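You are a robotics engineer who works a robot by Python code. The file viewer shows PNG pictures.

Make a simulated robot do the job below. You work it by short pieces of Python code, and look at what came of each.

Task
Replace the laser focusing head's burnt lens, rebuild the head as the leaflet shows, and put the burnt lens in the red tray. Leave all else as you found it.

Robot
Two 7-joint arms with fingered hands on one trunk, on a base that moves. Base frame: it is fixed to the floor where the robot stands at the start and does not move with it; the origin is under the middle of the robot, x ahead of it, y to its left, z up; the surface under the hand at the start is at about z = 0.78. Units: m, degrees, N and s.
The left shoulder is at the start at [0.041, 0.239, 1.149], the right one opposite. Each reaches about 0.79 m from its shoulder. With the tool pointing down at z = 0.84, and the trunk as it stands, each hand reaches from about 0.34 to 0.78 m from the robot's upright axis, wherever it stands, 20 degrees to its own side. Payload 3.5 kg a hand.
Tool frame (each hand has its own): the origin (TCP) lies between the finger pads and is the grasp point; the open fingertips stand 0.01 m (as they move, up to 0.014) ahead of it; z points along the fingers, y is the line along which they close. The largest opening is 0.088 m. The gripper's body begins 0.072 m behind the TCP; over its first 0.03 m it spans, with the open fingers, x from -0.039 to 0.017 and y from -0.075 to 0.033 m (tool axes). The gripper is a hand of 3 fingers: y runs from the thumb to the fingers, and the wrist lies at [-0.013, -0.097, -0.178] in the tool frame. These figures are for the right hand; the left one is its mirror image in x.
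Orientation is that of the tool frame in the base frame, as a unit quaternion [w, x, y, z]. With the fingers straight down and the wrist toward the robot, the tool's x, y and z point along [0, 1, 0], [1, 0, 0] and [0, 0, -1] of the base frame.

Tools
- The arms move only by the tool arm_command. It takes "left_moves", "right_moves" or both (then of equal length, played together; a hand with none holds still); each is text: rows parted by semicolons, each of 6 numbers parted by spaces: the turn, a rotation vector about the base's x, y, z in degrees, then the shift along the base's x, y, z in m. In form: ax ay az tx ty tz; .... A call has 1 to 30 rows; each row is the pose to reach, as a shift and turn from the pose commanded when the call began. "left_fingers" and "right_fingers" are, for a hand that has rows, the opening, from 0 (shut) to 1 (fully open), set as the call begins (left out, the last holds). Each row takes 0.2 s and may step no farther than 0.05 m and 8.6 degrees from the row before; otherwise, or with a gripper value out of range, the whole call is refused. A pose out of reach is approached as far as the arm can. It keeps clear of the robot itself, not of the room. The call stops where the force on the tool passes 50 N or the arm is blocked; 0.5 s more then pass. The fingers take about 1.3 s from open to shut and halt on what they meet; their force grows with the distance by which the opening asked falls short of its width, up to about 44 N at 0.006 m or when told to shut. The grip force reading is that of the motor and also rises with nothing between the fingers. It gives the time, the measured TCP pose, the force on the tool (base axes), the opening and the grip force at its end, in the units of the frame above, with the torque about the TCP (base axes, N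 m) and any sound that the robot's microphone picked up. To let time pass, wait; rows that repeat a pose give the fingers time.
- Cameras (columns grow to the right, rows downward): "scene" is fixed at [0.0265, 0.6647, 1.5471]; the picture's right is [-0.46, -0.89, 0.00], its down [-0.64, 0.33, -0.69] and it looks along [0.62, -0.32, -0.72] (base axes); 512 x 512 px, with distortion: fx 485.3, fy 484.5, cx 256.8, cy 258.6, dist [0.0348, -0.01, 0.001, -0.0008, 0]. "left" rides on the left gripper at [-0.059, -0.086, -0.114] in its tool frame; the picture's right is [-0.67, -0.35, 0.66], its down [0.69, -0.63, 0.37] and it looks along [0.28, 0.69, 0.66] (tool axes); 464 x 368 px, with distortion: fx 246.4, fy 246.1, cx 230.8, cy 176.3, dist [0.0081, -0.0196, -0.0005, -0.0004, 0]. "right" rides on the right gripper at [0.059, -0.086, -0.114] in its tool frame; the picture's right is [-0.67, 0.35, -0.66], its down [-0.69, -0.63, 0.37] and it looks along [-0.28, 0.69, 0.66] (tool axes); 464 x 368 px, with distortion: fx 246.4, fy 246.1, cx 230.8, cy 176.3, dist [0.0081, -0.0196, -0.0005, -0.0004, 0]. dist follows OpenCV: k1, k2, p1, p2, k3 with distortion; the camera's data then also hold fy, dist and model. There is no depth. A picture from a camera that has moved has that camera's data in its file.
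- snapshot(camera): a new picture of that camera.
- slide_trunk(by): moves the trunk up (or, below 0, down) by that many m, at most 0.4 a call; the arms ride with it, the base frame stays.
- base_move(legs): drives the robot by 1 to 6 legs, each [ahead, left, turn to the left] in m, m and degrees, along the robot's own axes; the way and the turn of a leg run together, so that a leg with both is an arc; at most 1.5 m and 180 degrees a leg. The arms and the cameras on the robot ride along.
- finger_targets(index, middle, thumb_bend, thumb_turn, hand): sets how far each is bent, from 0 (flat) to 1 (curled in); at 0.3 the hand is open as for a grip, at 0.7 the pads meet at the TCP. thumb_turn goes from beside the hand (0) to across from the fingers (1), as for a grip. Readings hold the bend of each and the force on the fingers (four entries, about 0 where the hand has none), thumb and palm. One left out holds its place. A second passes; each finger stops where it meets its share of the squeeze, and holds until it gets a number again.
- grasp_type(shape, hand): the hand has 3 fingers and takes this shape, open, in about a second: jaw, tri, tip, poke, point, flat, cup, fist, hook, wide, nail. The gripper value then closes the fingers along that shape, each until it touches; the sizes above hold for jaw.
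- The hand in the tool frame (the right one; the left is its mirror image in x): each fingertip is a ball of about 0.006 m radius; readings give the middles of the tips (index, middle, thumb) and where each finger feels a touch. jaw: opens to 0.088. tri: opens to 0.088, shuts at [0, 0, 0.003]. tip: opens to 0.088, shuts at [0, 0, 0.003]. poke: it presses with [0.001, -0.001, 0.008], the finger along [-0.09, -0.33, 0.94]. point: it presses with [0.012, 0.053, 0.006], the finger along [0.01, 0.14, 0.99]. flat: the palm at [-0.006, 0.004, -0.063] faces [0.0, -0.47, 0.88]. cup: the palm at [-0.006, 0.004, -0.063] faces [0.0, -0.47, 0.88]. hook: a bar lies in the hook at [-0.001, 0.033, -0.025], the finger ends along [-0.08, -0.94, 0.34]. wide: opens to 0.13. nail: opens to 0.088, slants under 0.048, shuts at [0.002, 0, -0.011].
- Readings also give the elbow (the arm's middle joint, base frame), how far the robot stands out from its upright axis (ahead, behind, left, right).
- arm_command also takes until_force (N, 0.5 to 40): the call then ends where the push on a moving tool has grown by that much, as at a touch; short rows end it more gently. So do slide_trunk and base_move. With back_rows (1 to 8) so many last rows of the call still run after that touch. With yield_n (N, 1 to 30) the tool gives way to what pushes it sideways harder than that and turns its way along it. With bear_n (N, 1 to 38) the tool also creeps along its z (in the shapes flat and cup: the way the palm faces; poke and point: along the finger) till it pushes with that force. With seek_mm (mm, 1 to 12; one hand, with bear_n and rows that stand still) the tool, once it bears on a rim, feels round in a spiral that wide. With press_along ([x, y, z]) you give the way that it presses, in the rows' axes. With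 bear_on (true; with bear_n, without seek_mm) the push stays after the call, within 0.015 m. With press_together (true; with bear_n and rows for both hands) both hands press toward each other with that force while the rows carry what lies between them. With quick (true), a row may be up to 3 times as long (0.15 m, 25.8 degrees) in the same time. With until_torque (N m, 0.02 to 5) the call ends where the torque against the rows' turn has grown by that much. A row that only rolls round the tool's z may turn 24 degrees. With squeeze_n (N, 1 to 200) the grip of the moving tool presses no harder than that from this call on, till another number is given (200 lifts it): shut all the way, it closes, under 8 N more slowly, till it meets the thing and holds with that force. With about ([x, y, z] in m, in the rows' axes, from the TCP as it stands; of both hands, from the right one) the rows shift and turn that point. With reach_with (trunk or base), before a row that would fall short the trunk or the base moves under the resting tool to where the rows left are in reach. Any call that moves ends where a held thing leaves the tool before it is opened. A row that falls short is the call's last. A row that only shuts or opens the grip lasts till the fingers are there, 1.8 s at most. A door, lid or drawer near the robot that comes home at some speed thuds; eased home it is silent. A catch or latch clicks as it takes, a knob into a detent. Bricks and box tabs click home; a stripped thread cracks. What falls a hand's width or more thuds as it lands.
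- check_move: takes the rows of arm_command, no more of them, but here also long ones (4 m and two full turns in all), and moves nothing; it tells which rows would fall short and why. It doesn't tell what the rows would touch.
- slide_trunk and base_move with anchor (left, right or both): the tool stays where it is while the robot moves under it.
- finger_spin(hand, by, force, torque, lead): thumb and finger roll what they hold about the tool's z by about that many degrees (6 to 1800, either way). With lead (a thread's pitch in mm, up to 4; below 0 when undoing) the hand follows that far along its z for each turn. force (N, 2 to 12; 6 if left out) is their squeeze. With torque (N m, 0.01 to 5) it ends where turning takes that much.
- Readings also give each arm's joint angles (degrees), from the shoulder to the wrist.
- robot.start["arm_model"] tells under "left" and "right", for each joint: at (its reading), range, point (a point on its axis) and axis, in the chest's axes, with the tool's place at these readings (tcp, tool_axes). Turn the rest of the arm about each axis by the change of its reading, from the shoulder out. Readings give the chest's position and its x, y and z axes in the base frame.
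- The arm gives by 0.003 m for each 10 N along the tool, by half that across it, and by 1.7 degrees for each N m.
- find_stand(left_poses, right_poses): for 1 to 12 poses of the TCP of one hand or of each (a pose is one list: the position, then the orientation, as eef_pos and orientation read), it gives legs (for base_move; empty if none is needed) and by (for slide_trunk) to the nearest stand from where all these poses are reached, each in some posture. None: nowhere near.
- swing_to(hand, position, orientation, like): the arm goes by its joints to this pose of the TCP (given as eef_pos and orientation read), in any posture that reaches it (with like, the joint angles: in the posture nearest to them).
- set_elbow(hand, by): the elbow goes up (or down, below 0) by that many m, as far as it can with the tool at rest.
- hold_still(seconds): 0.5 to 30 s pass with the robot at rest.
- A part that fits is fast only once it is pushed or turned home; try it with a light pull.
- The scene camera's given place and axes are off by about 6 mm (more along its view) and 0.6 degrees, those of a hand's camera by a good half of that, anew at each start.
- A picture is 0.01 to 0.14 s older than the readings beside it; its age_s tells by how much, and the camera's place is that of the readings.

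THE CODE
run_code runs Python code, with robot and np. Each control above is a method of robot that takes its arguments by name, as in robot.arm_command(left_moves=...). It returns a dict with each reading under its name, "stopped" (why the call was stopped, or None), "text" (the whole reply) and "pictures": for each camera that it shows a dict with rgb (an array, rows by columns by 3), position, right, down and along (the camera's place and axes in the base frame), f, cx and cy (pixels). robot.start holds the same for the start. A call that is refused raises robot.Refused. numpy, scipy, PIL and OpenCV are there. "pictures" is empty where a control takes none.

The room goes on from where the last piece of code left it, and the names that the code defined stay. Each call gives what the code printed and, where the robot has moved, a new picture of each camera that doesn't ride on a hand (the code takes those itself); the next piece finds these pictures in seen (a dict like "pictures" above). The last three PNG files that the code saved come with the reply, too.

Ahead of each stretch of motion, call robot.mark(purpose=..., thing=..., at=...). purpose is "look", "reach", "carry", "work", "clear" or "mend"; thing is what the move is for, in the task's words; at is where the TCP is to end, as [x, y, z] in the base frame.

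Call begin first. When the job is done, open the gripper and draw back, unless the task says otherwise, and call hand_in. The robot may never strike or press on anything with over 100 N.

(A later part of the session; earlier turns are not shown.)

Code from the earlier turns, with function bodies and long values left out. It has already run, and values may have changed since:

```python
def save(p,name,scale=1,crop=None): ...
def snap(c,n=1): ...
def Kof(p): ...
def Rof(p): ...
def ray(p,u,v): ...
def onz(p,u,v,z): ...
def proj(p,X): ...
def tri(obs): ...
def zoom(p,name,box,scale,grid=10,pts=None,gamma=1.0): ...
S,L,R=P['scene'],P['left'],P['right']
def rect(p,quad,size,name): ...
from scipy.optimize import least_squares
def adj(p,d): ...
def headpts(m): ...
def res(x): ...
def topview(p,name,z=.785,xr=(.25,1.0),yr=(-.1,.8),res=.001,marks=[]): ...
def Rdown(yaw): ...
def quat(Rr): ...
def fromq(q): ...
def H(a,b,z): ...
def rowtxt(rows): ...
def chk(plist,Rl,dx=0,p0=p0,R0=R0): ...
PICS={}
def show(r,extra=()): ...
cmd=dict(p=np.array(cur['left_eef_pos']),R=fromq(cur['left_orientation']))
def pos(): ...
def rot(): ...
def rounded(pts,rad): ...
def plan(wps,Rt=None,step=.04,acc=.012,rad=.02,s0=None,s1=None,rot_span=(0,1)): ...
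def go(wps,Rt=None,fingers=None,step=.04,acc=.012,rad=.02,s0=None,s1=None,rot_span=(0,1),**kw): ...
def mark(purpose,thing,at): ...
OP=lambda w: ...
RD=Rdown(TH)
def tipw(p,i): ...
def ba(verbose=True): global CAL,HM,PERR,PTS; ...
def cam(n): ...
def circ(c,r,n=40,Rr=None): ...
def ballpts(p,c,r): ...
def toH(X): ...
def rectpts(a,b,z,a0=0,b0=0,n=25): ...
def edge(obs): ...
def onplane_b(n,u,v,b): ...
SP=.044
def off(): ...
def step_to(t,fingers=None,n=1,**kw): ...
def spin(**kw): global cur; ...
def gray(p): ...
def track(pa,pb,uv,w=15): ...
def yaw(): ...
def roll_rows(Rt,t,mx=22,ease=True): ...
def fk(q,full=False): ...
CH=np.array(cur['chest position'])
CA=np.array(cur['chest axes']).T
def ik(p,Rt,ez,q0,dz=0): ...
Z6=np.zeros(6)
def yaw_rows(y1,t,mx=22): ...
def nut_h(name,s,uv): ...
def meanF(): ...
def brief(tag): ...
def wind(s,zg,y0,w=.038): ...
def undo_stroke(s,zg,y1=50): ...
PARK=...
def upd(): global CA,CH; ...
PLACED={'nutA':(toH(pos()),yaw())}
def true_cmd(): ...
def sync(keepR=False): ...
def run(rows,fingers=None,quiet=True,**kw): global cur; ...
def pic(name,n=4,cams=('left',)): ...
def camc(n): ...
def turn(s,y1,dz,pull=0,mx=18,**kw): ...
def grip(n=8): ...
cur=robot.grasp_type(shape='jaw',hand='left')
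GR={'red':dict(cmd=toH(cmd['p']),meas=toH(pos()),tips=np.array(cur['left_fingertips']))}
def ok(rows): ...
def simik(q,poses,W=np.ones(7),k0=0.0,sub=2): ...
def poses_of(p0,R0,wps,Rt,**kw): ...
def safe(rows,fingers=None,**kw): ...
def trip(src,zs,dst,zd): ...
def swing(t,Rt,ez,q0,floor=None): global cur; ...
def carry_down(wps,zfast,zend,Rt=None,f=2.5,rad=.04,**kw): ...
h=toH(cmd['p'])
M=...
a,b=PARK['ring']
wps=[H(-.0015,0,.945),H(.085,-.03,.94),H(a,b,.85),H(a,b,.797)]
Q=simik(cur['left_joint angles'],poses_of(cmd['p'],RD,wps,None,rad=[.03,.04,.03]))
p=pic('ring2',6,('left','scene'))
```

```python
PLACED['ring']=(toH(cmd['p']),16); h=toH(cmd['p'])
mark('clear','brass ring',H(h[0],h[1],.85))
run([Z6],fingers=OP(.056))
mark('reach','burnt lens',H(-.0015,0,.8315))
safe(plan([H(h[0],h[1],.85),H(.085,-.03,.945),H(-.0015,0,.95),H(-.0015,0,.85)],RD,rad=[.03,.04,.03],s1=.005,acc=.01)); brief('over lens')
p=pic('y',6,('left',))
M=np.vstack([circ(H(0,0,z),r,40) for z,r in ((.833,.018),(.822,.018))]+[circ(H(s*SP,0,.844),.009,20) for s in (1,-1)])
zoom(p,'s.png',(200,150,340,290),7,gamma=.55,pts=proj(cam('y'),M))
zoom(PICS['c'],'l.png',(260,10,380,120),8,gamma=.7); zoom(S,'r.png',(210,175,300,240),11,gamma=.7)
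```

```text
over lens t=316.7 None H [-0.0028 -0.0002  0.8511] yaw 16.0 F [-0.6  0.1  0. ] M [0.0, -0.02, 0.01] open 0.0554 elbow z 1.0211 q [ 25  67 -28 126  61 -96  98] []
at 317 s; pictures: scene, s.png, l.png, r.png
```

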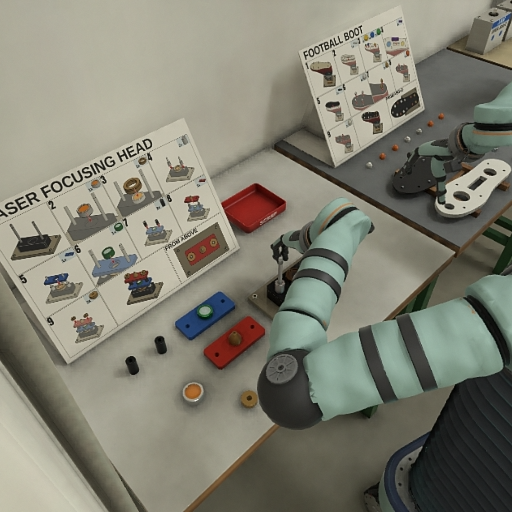

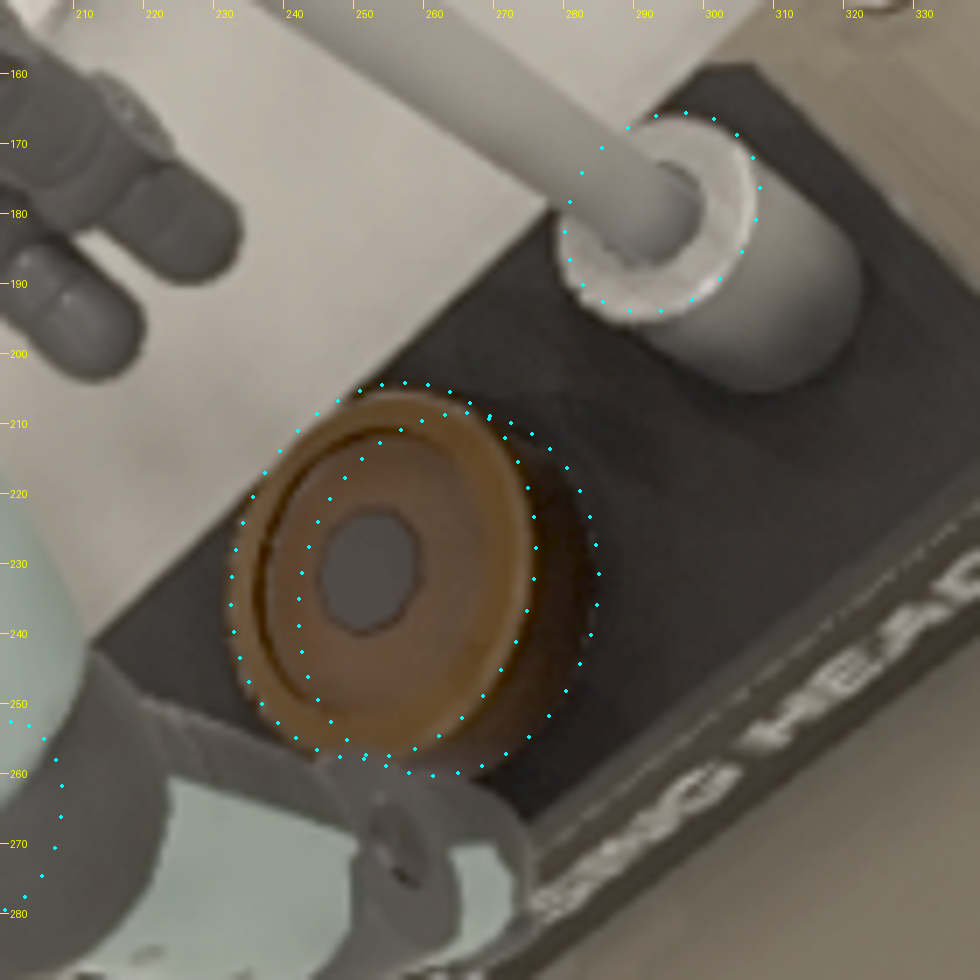

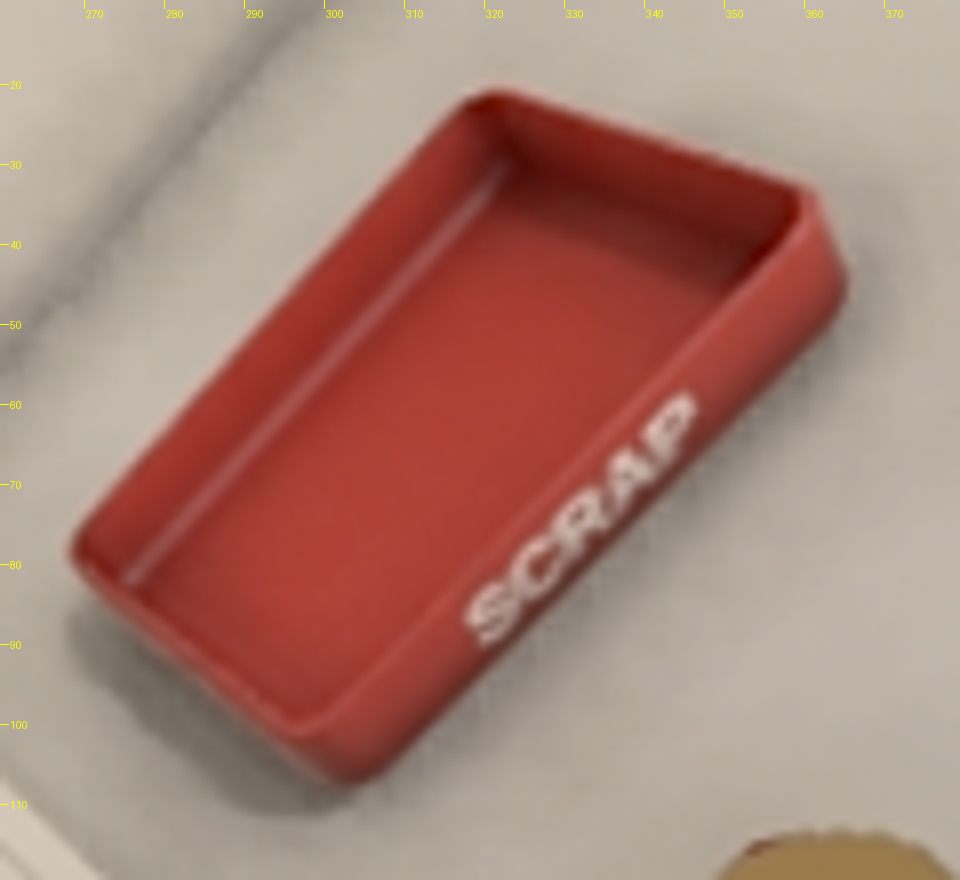

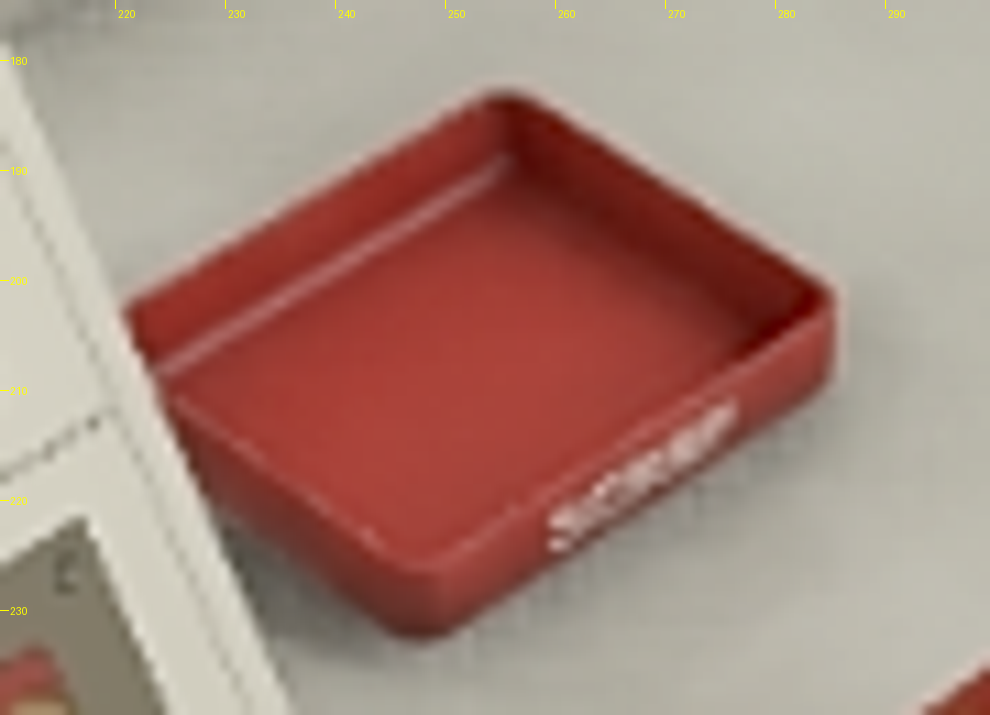

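```python
safe(plan([H(-.0015,0,.8312)],RD,step=.005,acc=.005,s1=.003),fingers=OP(.05),until_force=3); brief('down')
assert not cur['stopped']
grip(10); brief('grip'); print(cur['left_fingertips'],cur['left_finger forces'])
GR['old']=dict(cmd=toH(cmd['p']),meas=toH(pos()),tips=np.array(cur['left_fingertips']))
p=pic('old0',6)
mark('carry','burnt lens',[.81,.25,.797])
safe(plan([H(-.0015,0,.856)],step=.005,acc=.003,s1=.005),until_force=7); brief('lift'); print(cur['left_fingertips'],cur['left_finger forces'])
p=pic('old1',6)
zoom(PICS['old0'],'s.png',(180,140,350,310),6,gamma=.55); zoom(p,'l.png',(180,140,350,310),6,gamma=.55)
Sc=cam('S'); cc=cam('c')
for n,(s_,c_) in dict(NL=((247.5,226),(297.5,101)),NR=((285,201),(360.5,33.5)),FR=((255.5,183),(321,21))).items():
    X,e=tri([(Sc,*s_),(cc,*c_)]); print(n,X,toH(X),e)
for u,v in ((297.5,101),(360.5,33.5),(321,21),(268.5,78.5)): print(toH(onz(cc,u,v,.808)))
# leaflet right edge
X,e=tri([(Sc,184,118),(cam('start'),155,6.5)]); print('leaf top right',toH(X),e)
X,e=tri([(Sc,184,118),(cam('b'),162,14.5)]); print('leaf top right',toH(X),e)
X,e=tri([(Sc,240,248),(cam('c'),289.5,136.5)]); print('leaf bottom right',toH(X),e)
```

```text
down t=318.1 None H [-0.0014  0.0005  0.8325] yaw 16.0 F [-0.6  0.4 -0.1] M [0.01, 0.01, -0.01] open 0.0498 elbow z 1.0152 q [ 24  65 -29 124  57 -93  96] []
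grip t=319.7 None H [-0.0014  0.0005  0.8326] yaw 16.0 F [ 0.08 -0.07  0.23] M [-0.04, -0.02, -0.02] open 0.0294 elbow z 1.0152 q [ 24  65 -29 124  57 -93  96] []
[[-0.0046, 0.0198, 0.0031], [0.0087, 0.02, 0.0034], [-0.0011, -0.0221, 0.0023]] [4.6, 3.5, 0.0, 0.0, 7.6, 0.0]
lift t=321.5 None H [-0.0013 -0.0011  0.8558] yaw 16.0 F [-0.5 -0.3  0.1] M [-0.03, -0.02, -0.01] open 0.0292 elbow z 1.024 q [ 25  67 -27 126  62 -97  98] []
[[-0.0048, 0.0188, 0.003], [0.0087, 0.02, 0.0034], [0.0, -0.0234, 0.0021]] [5.9, 4.3, 0.0, 0.0, 9.7, 0.1]
NL [0.7556 0.3201 0.8044] [-0.0493  0.1905  0.8044] [0.00013422195657759563, 0.00013422195657775225]
NR [0.7936 0.2005 0.8032] [-0.1746  0.1941  0.8032] [0.0008351634369936629, 0.0008351634369936817]
FR [0.8978 0.2253 0.7951] [-0.1796  0.3011  0.7951] [0.000587583008127375, 0.0005875830081275484]
[-0.0488  0.1868  0.808 ]
[-0.1725  0.1899  0.808 ]
[-0.1726  0.2835  0.808 ]
[-0.0491  0.2861  0.808 ]
leaf top right [0.0007 0.3117 1.0444] [0.000681948523103551, 0.0006819485231037763]
leaf top right [0.0019 0.3096 1.0458] [0.0005684061954474642, 0.0005684061954475423]
leaf bottom right [-0.0021  0.1651  0.7858] [0.0005172339079707509, 0.0005172339079706854]
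at 321 s; pictures: scene, s.png, l.png
```

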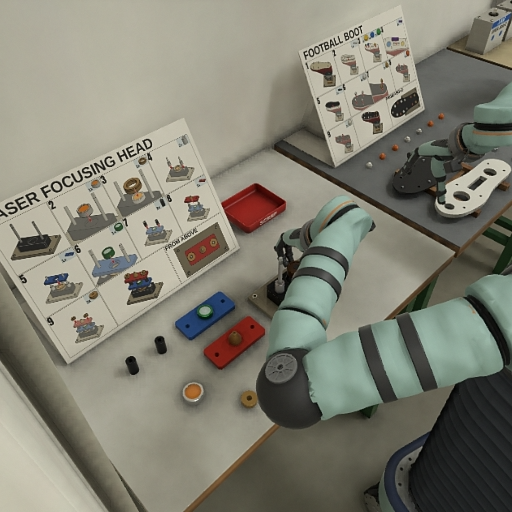

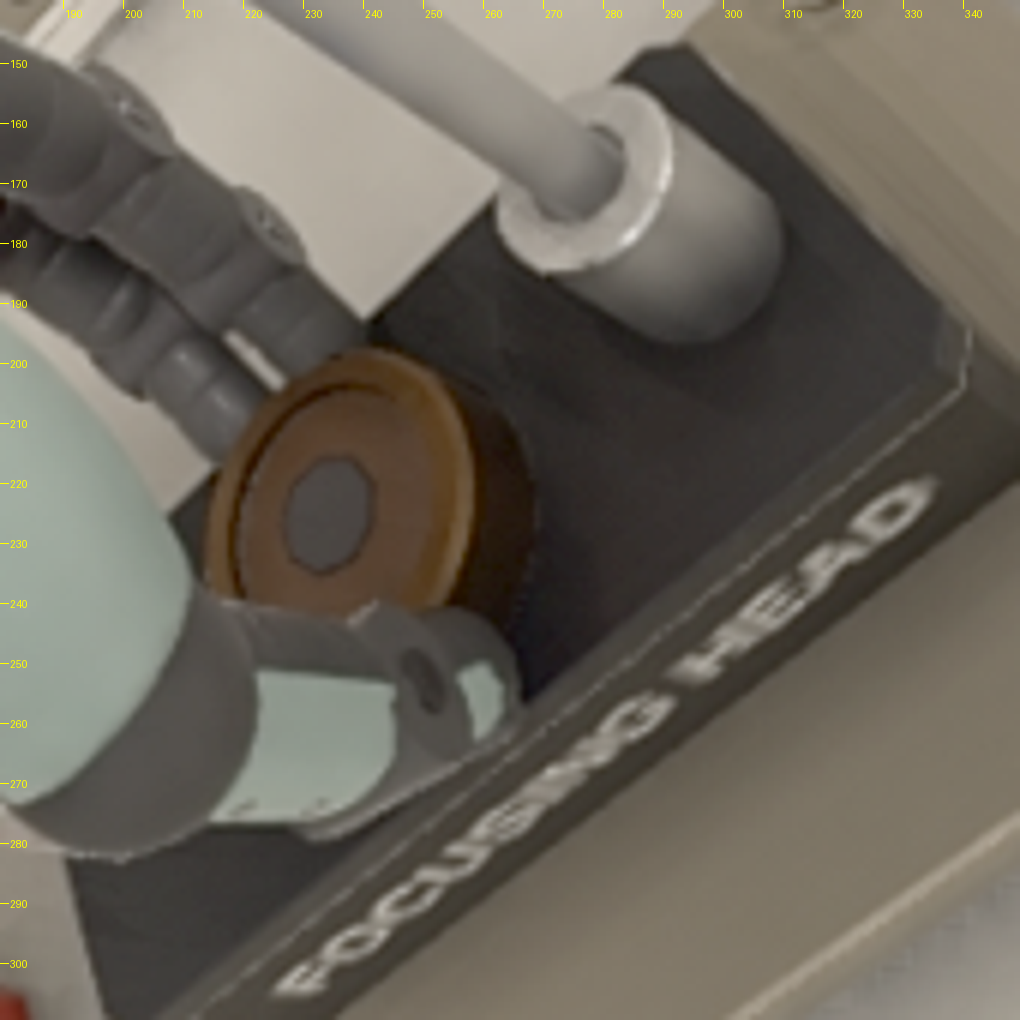

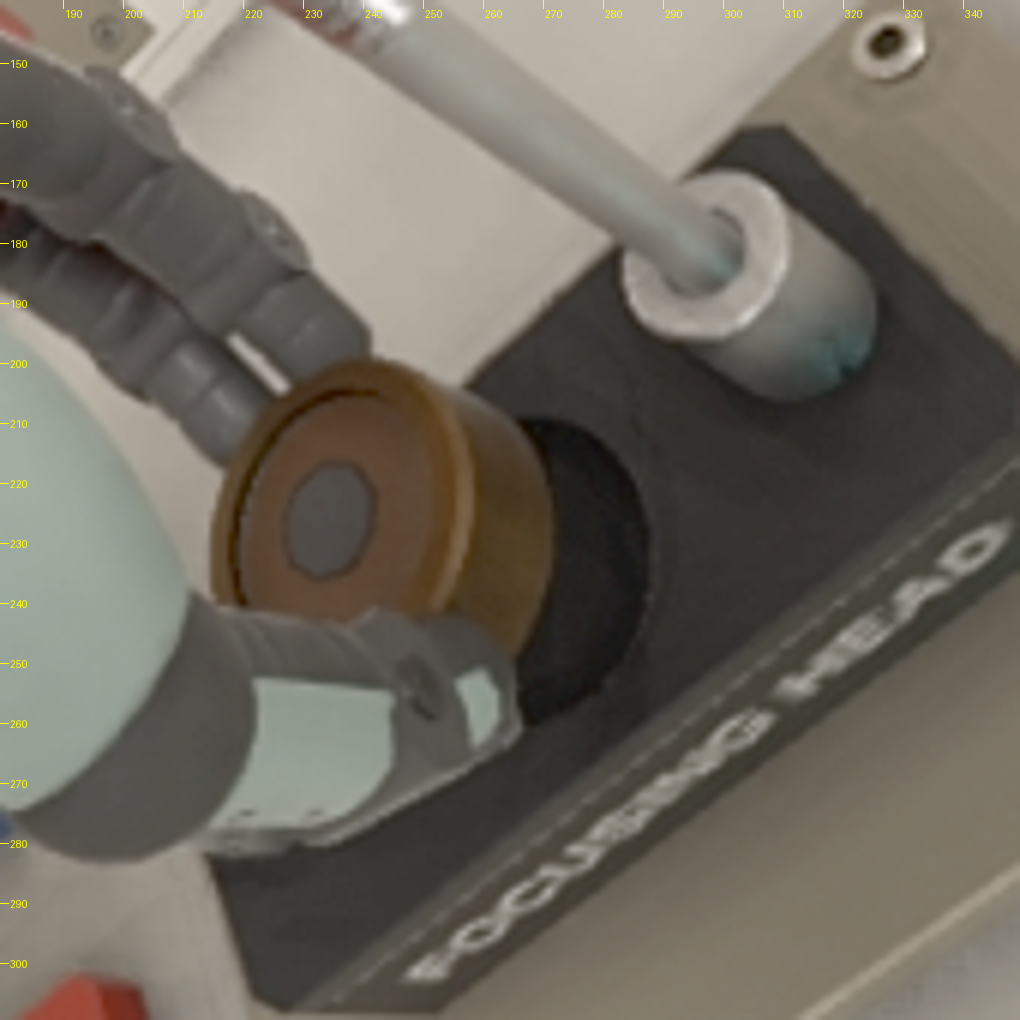

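```python
upd()
def segd(a,b,c,d,n=25):
    A=a+np.linspace(0,1,n)[:,None]*(b-a); B=c+np.linspace(0,1,n)[:,None]*(d-c); return np.linalg.norm(A[:,None]-B[None],axis=2).min()
def clearance(Q):
    out=[]
    for q in Q:
        T,RT,pp,ax=fk(q,True); el=CH+CA@pp[3]; wr=CH+CA@(T+RT@np.array([.013,-.097,-.178])); j6=CH+CA@pp[5]
        out.append([min(segd(el,j6,H(s*SP,0,.82),H(s*SP,0,.912)) for s in (1,-1)),min(segd(el,j6,H(0,.165,.785),H(0,.31,1.045)),segd(wr,j6,H(0,.165,.785),H(0,.31,1.045))),el[2],j6[2]])
    return np.array(out)
TR=(-.115,.236)
wps=[H(-.0015,0,.875),H(-.005,.085,.895),H(*TR,.865),H(*TR,.795)]
print(ok(plan(wps,RD,rad=[.015,.04,.04])))
Q=simik(cur['left_joint angles'],poses_of(cmd['p'],RD,wps,None,rad=[.015,.04,.04])); print(Q[-1].round(0)); print(clearance(Q).round(3))
```

```text
(True, 'every row is in reach')
[ 65.  30. -41.  43.  50. -64.  59.]
[[0.165 0.355 1.025 1.038]
 [0.173 0.36  1.032 1.049]
 [0.174 0.351 1.036 1.061]
 [0.167 0.326 1.035 1.069]
 [0.16  0.296 1.031 1.073]
 [0.149 0.267 1.025 1.07 ]
 [0.138 0.241 1.021 1.064]
 [0.131 0.217 1.022 1.058]
 [0.131 0.198 1.029 1.052]
 [0.122 0.179 1.033 1.03 ]
 [0.104 0.166 1.028 1.002]
 [0.092 0.16  1.023 0.984]
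 [0.088 0.157 1.021 0.977]]
at 321 s; pictures: scene
```

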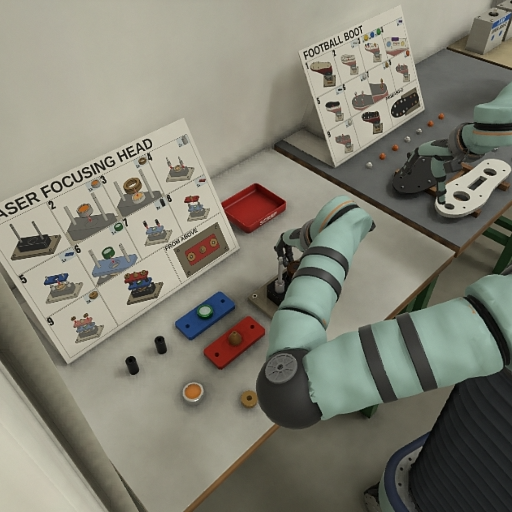

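```python
carry_down(wps[:-1],.804,.788,f=2.5,rad=[.015,.04,.04],acc=.01)
p=pic('old2',4,('left','scene')); save(p,'l.png',2)
```

```text
carry t=325.0 None H [-0.113   0.2355  0.8047] yaw 16.0 F [-0.3  0.1 -0.4] M [0.04, -0.02, 0.01] open 0.0274 elbow z 1.022 q [ 65  31 -40  45  50 -66  60] []
down t=326.2 stopped in row 4 (left hand): the force on the tool changed by as much as was asked; the commanded pose now lies on the row's line, as far along as the tool got H [-0.1146  0.2367  0.801 ] yaw 16.0 F [ 0.3 -0.6 -1.7] M [-0.01, -0.02, 0.02] open 0.0292 elbow z 1.0182 q [ 65  30 -40  44  49 -65  59] []
[-0.1148  0.2358  0.8006] [4.7, 3.6, 0.1, 0.0, 8.1, 0.0]
at 326 s; pictures: scene, l.png
```

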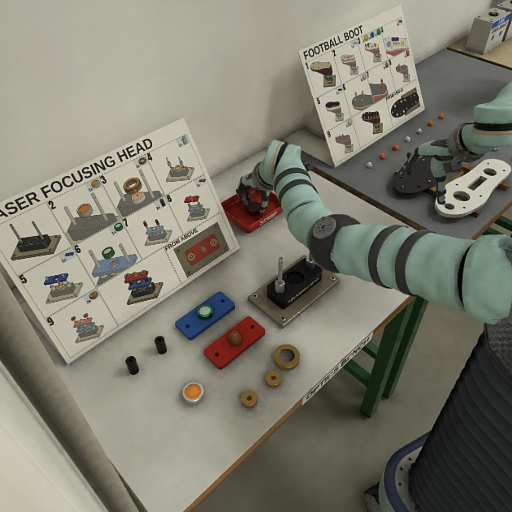

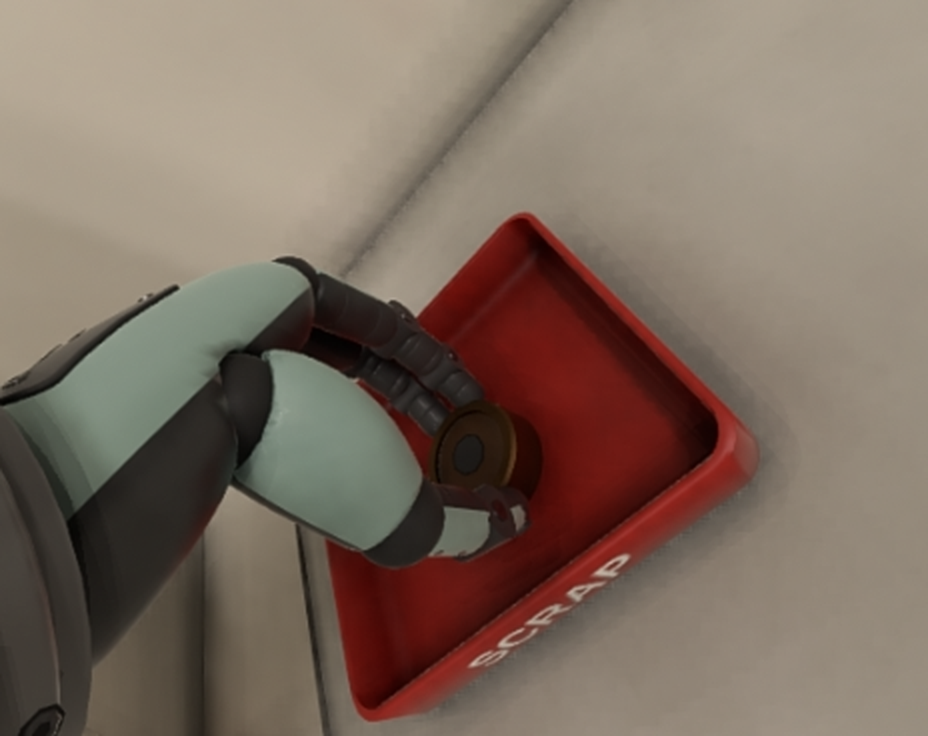

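```python
h=toH(cmd['p']); LN=toH(PTS['lens']); print(LN)
mark('clear','burnt lens',H(h[0],h[1],.87))
run([Z6],fingers=OP(.052))
mark('reach','new lens',H(LN[0]-.0015,LN[1],.795))
wps=[H(h[0],h[1],.875),H(-.06,.10,.96),H(.16,.01,.96),H(LN[0]-.0015,LN[1],.88),H(LN[0]-.0015,LN[1],.818)]
upd(); Q=simik(cur['left_joint angles'],poses_of(cmd['p'],RD,wps,None,rad=[.04,.06,.06,.04])); print(Q.min(0).round(0),Q.max(0).round(0),clearance(Q).min(0))
safe(plan(wps,RD,rad=[.04,.06,.06,.04],step=.045,s1=.005)); brief('over new')
p=pic('z',6,('left','scene'))
M=np.vstack([circ(H(LN[0],LN[1],z),r,40) for z,r in ((.796,.018),(.780,.018))])
zoom(p,'s.png',(200,170,320,290),8,gamma=.7,pts=proj(cam('z'),M))
zoom(PICS['z_scene'],'l.png',(210,175,350,335),6,gamma=.6)
```

```text
[ 0.2927 -0.04    0.797 ]
[ -21.   30.  -40.   44.   49. -110.   23.] [ 66.  79.  37. 120.  85. -65.  91.] [0.0907 0.158  0.9726 0.9817]
over new t=332.6 None H [ 0.2906 -0.0395  0.8176] yaw 16.0 F [ 0.2 -0.2 -0.2] M [-0.01, -0.03, 0.01] open 0.0513 elbow z 0.9711 q [-18  50  32 105  75 -73  24] []
at 333 s; pictures: scene, s.png, l.png
```

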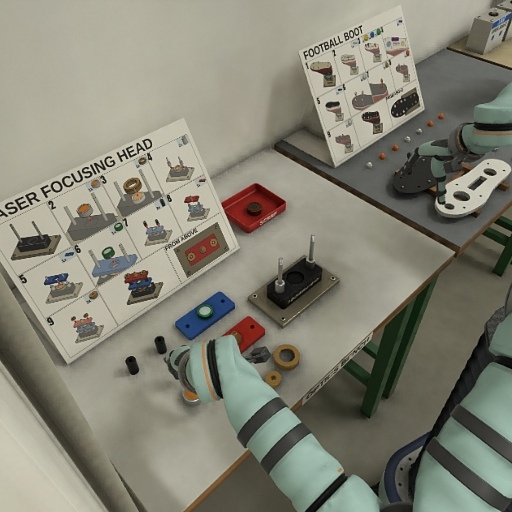

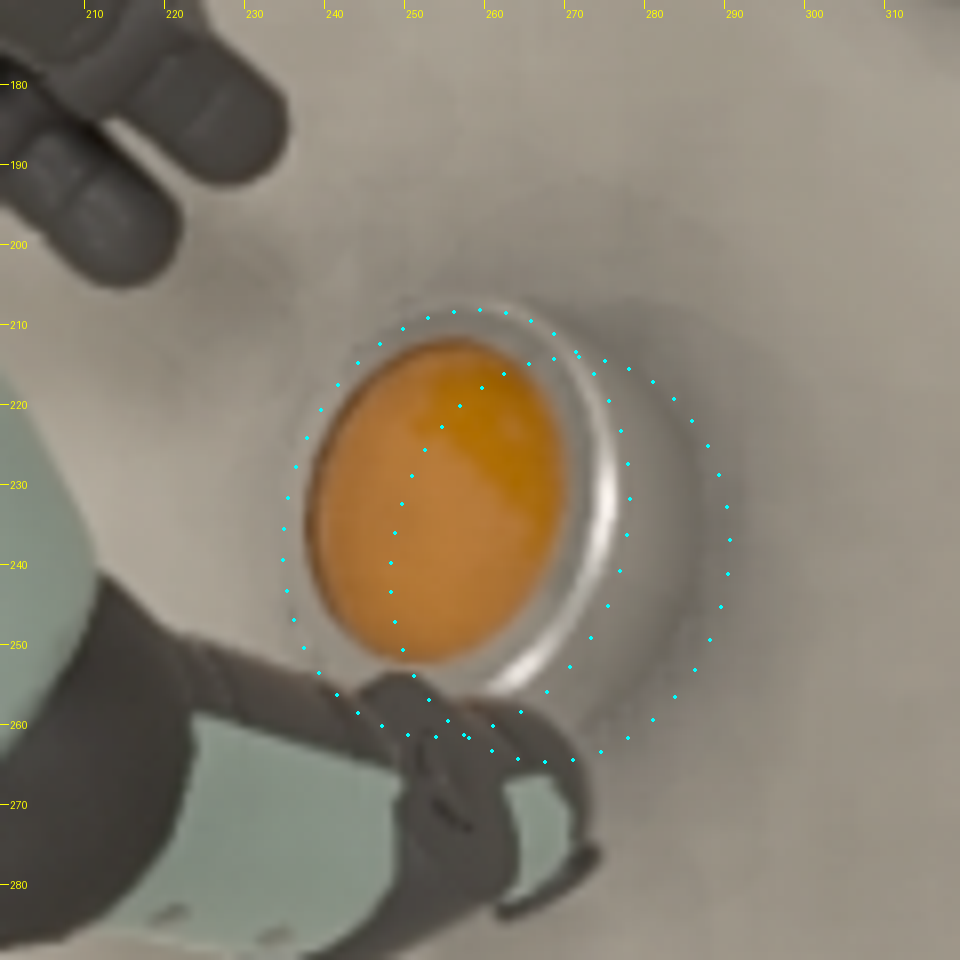

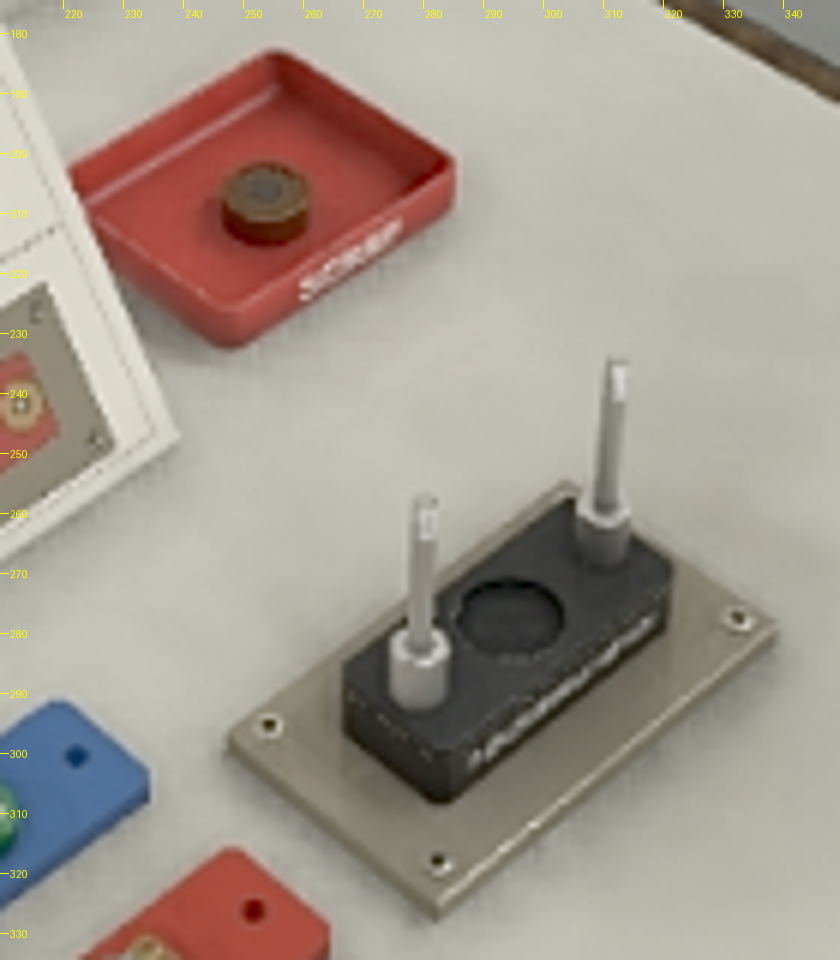

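```python
def fit_edges(p,model,x0,sig,iters=3,search=3.0,verbose=False):
    """model(x)-> list of (Nx3 curve points, Nx3 neighbours); snaps to the strongest edge along the normal"""
    from scipy.ndimage import map_coordinates,gaussian_filter
    im=gaussian_filter(p['rgb'].astype(float)**.6,(.6,.6,0)); x=np.array(x0,float)
    for it in range(iters):
        A,B=model(x); a=proj(p,A); b=proj(p,B); t=b-a; t/=np.linalg.norm(t,axis=1)[:,None]; n=np.c_[t[:,1],-t[:,0]]
        s=np.arange(-search,search+.01,.1); P_=a[:,None]+s[None,:,None]*n[:,None]
        prof=np.stack([map_coordinates(im[...,k],[P_[...,1],P_[...,0]],order=3,mode='nearest') for k in range(3)],-1)
        g=np.linalg.norm(np.gradient(prof,axis=1),axis=2); j=g.argmax(1); good=(j>1)&(j<len(s)-2)
        tgt=a+s[j][:,None]*n
        def r(xx): return np.r_[(((proj(p,model(xx)[0])-tgt)*n).sum(1))[good]/.4,(xx-x0)/sig]
        f=least_squares(r,x,loss='soft_l1',x_scale=.001); x=f.x; search=max(1.5,search*.7)
    return x,tgt[good],np.std(f.fun[:good.sum()])*.4
def arcH(a,b,z,r,t0,t1,n=24):
    t=np.radians(np.linspace(t0,t1,n)); f=lambda t: np.array([H(a+r*np.cos(u),b+r*np.sin(u),z) for u in t]); return f(t),f(t+.01)
def cat(*L): return np.vstack([l[0] for l in L]),np.vstack([l[1] for l in L])
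pz=cam('z')
for zt in (.794,):
    for uv in ((253.9,232.0),):
        print('inner centre',toH(onz(pz,*uv,zt)))
py=cam('y'); print('old inner centre',toH(onz(py,252.7,231.6,.833)))
c0=toH(onz(pz,254.3,232.6,.794))
M=np.vstack([circ(H(c0[0],c0[1],z),r,40) for z,r in ((.794,.018),(.794,.0143),(.780,.018))]); print(c0)
zoom(pz,'s.png',(220,190,310,280),11,gamma=1,pts=proj(pz,M))
```

```text
inner centre [ 0.2938 -0.037   0.794 ]
old inner centre [ 0.0007 -0.0008  0.833 ]
[ 0.2938 -0.0375  0.794 ]
at 333 s; pictures: s.png
```

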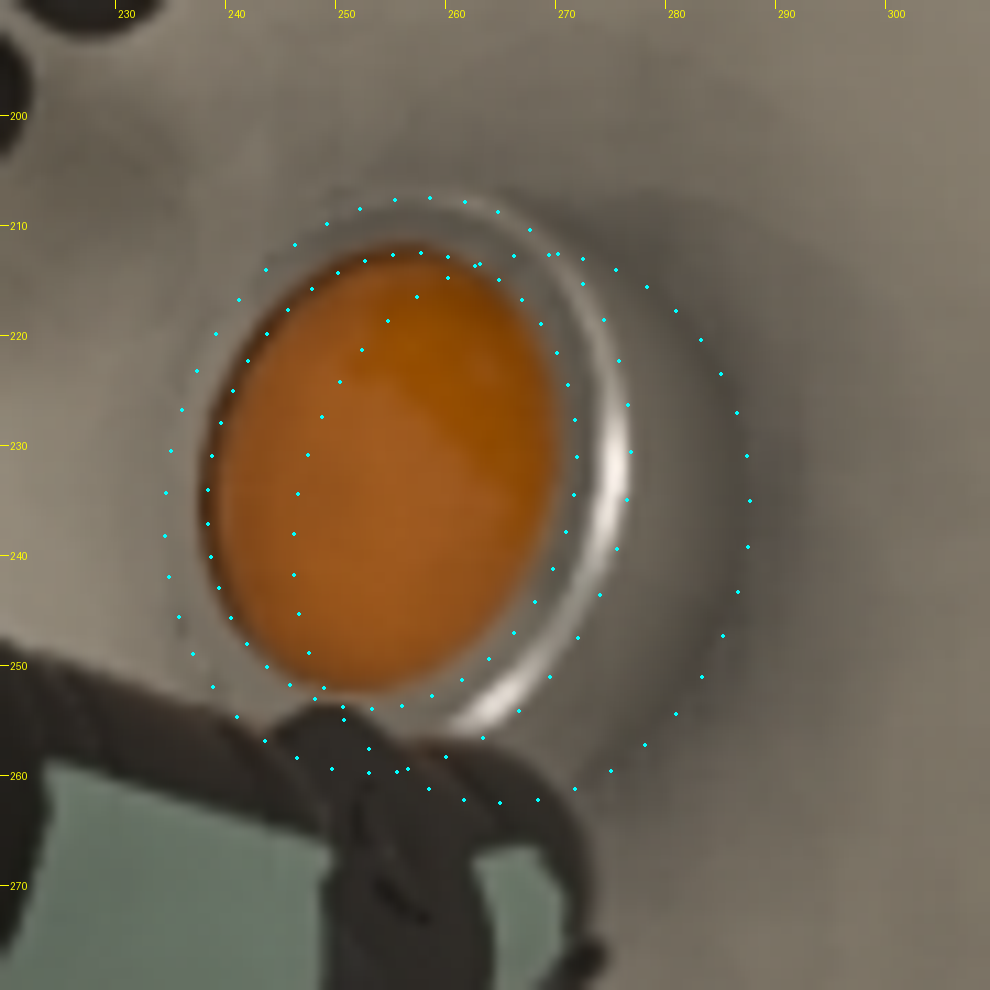

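```python
safe(plan([H(.2928,-.0366,.805),H(.2928,-.0366,.7928)],RD,step=.01,acc=.005,s1=.003,rad=.005)); brief('down')
grip(10); brief('grip'); print(cur['left_fingertips'],cur['left_finger forces'])
p=pic('new0',6); zoom(p,'s.png',(180,140,350,310),6,gamma=.7)
```

```text
down t=333.9 None H [ 0.293  -0.0382  0.7931] yaw 16.0 F [-0.2  0.1 -0.2] M [-0.02, 0.03, -0.01] open 0.0513 elbow z 0.9612 q [-17  48  30 102  72 -69  20] []
grip t=335.5 None H [ 0.2932 -0.0376  0.7932] yaw 16.0 F [-0.14 -0.09 -0.07] M [0.0, -0.02, 0.03] open 0.0294 elbow z 0.9587 q [-17  48  30 101  72 -69  20] []
[[-0.0046, 0.0205, 0.002], [0.009, 0.0204, 0.0023], [0.0002, -0.022, 0.0017]] [6.0, 3.0, 0.1, 0.1, 8.9, 0.0]
at 336 s; pictures: scene, s.png
```

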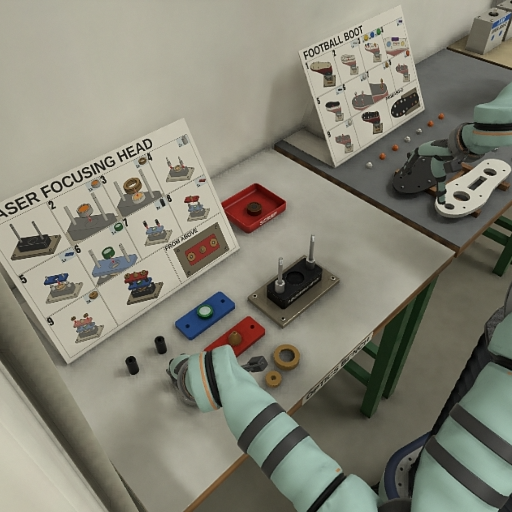

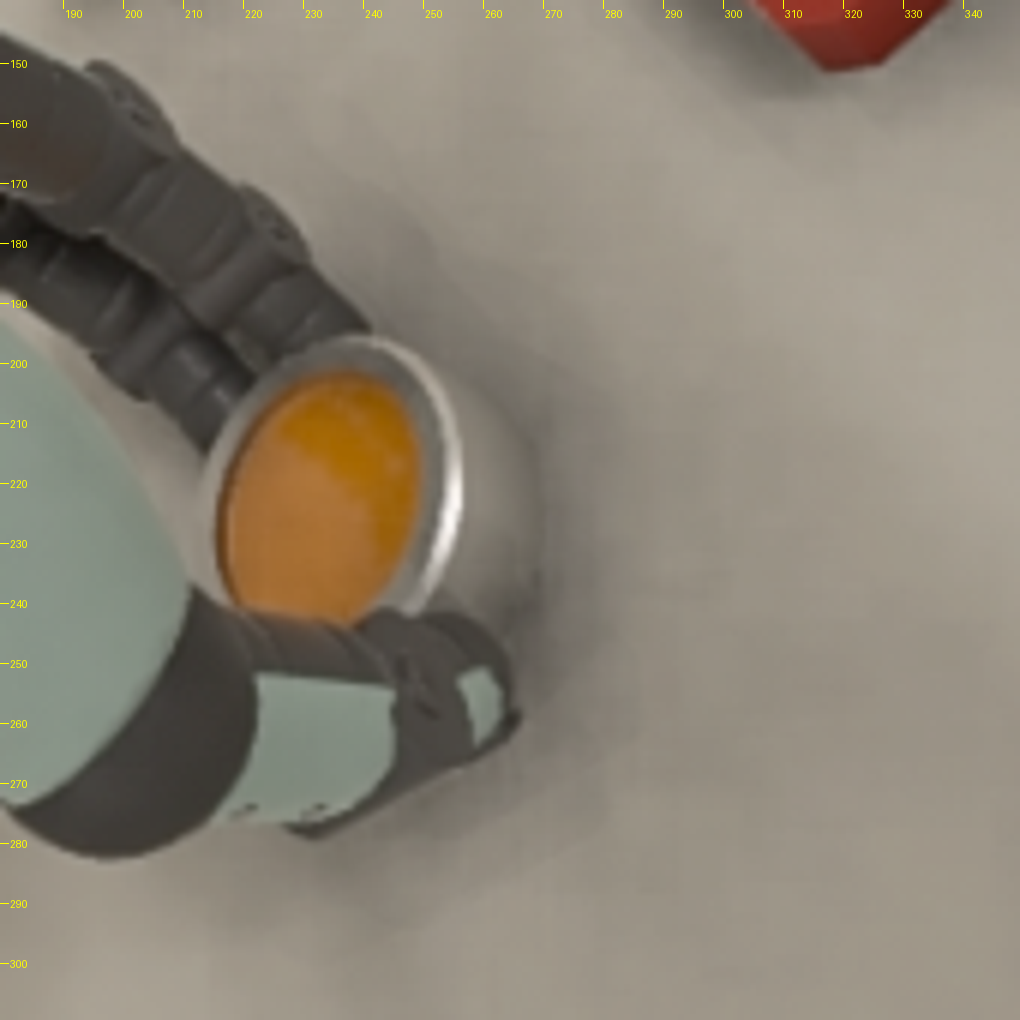

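```python
mark('carry','new lens',H(-.0015,0,.831))
h=toH(cmd['p'])
wps=[H(h[0],h[1],.86),H(.12,-.01,.95),H(-.0012,0,.95),H(-.0012,0,.843)]
safe(plan(wps,RD,rad=[.04,.05,.03],s0=.008,s1=.003,acc=.01)); brief('hover')
p=pic('new1',8); zoom(p,'s.png',(180,140,350,310),6,gamma=.6)
# tool-frame camera
def toolcam(n):
    p=dict(PICS[n]); Ri=p['R'].inv(); p['position']=Ri.apply(p['position']-p['tcp'])
    for k in ('right','down','along'): p[k]=Ri.apply(p[k])
    return adj(p,CAL['L'])
tcn=toolcam('new1'); print(tcn['position'])
J=np.array([(proj(tcn,np.eye(3)[k]*.001)-proj(tcn,np.zeros(3)))[0] for k in range(3)]); print(proj(tcn,np.zeros(3)),J)
zoom(PICS['old1'],'l.png',(200,185,285,270),12,gamma=.5); zoom(p,'r.png',(200,185,285,270),12,gamma=.8)
```

```text
hover t=339.2 None H [-0.0008 -0.0008  0.8437] yaw 16.0 F [-0.2 -0.2 -1. ] M [0.0, -0.01, 0.0] open 0.0289 elbow z 0.9941 q [ 22  62 -23 125  59 -98  94] []
[-0.06   -0.0861 -0.1143]
[[237.6921 221.8953]] [[-1.0958  1.0161]
 [-0.5935 -1.2212]
 [ 1.0205  0.3878]]
at 339 s; pictures: scene, s.png, l.png, r.png
```

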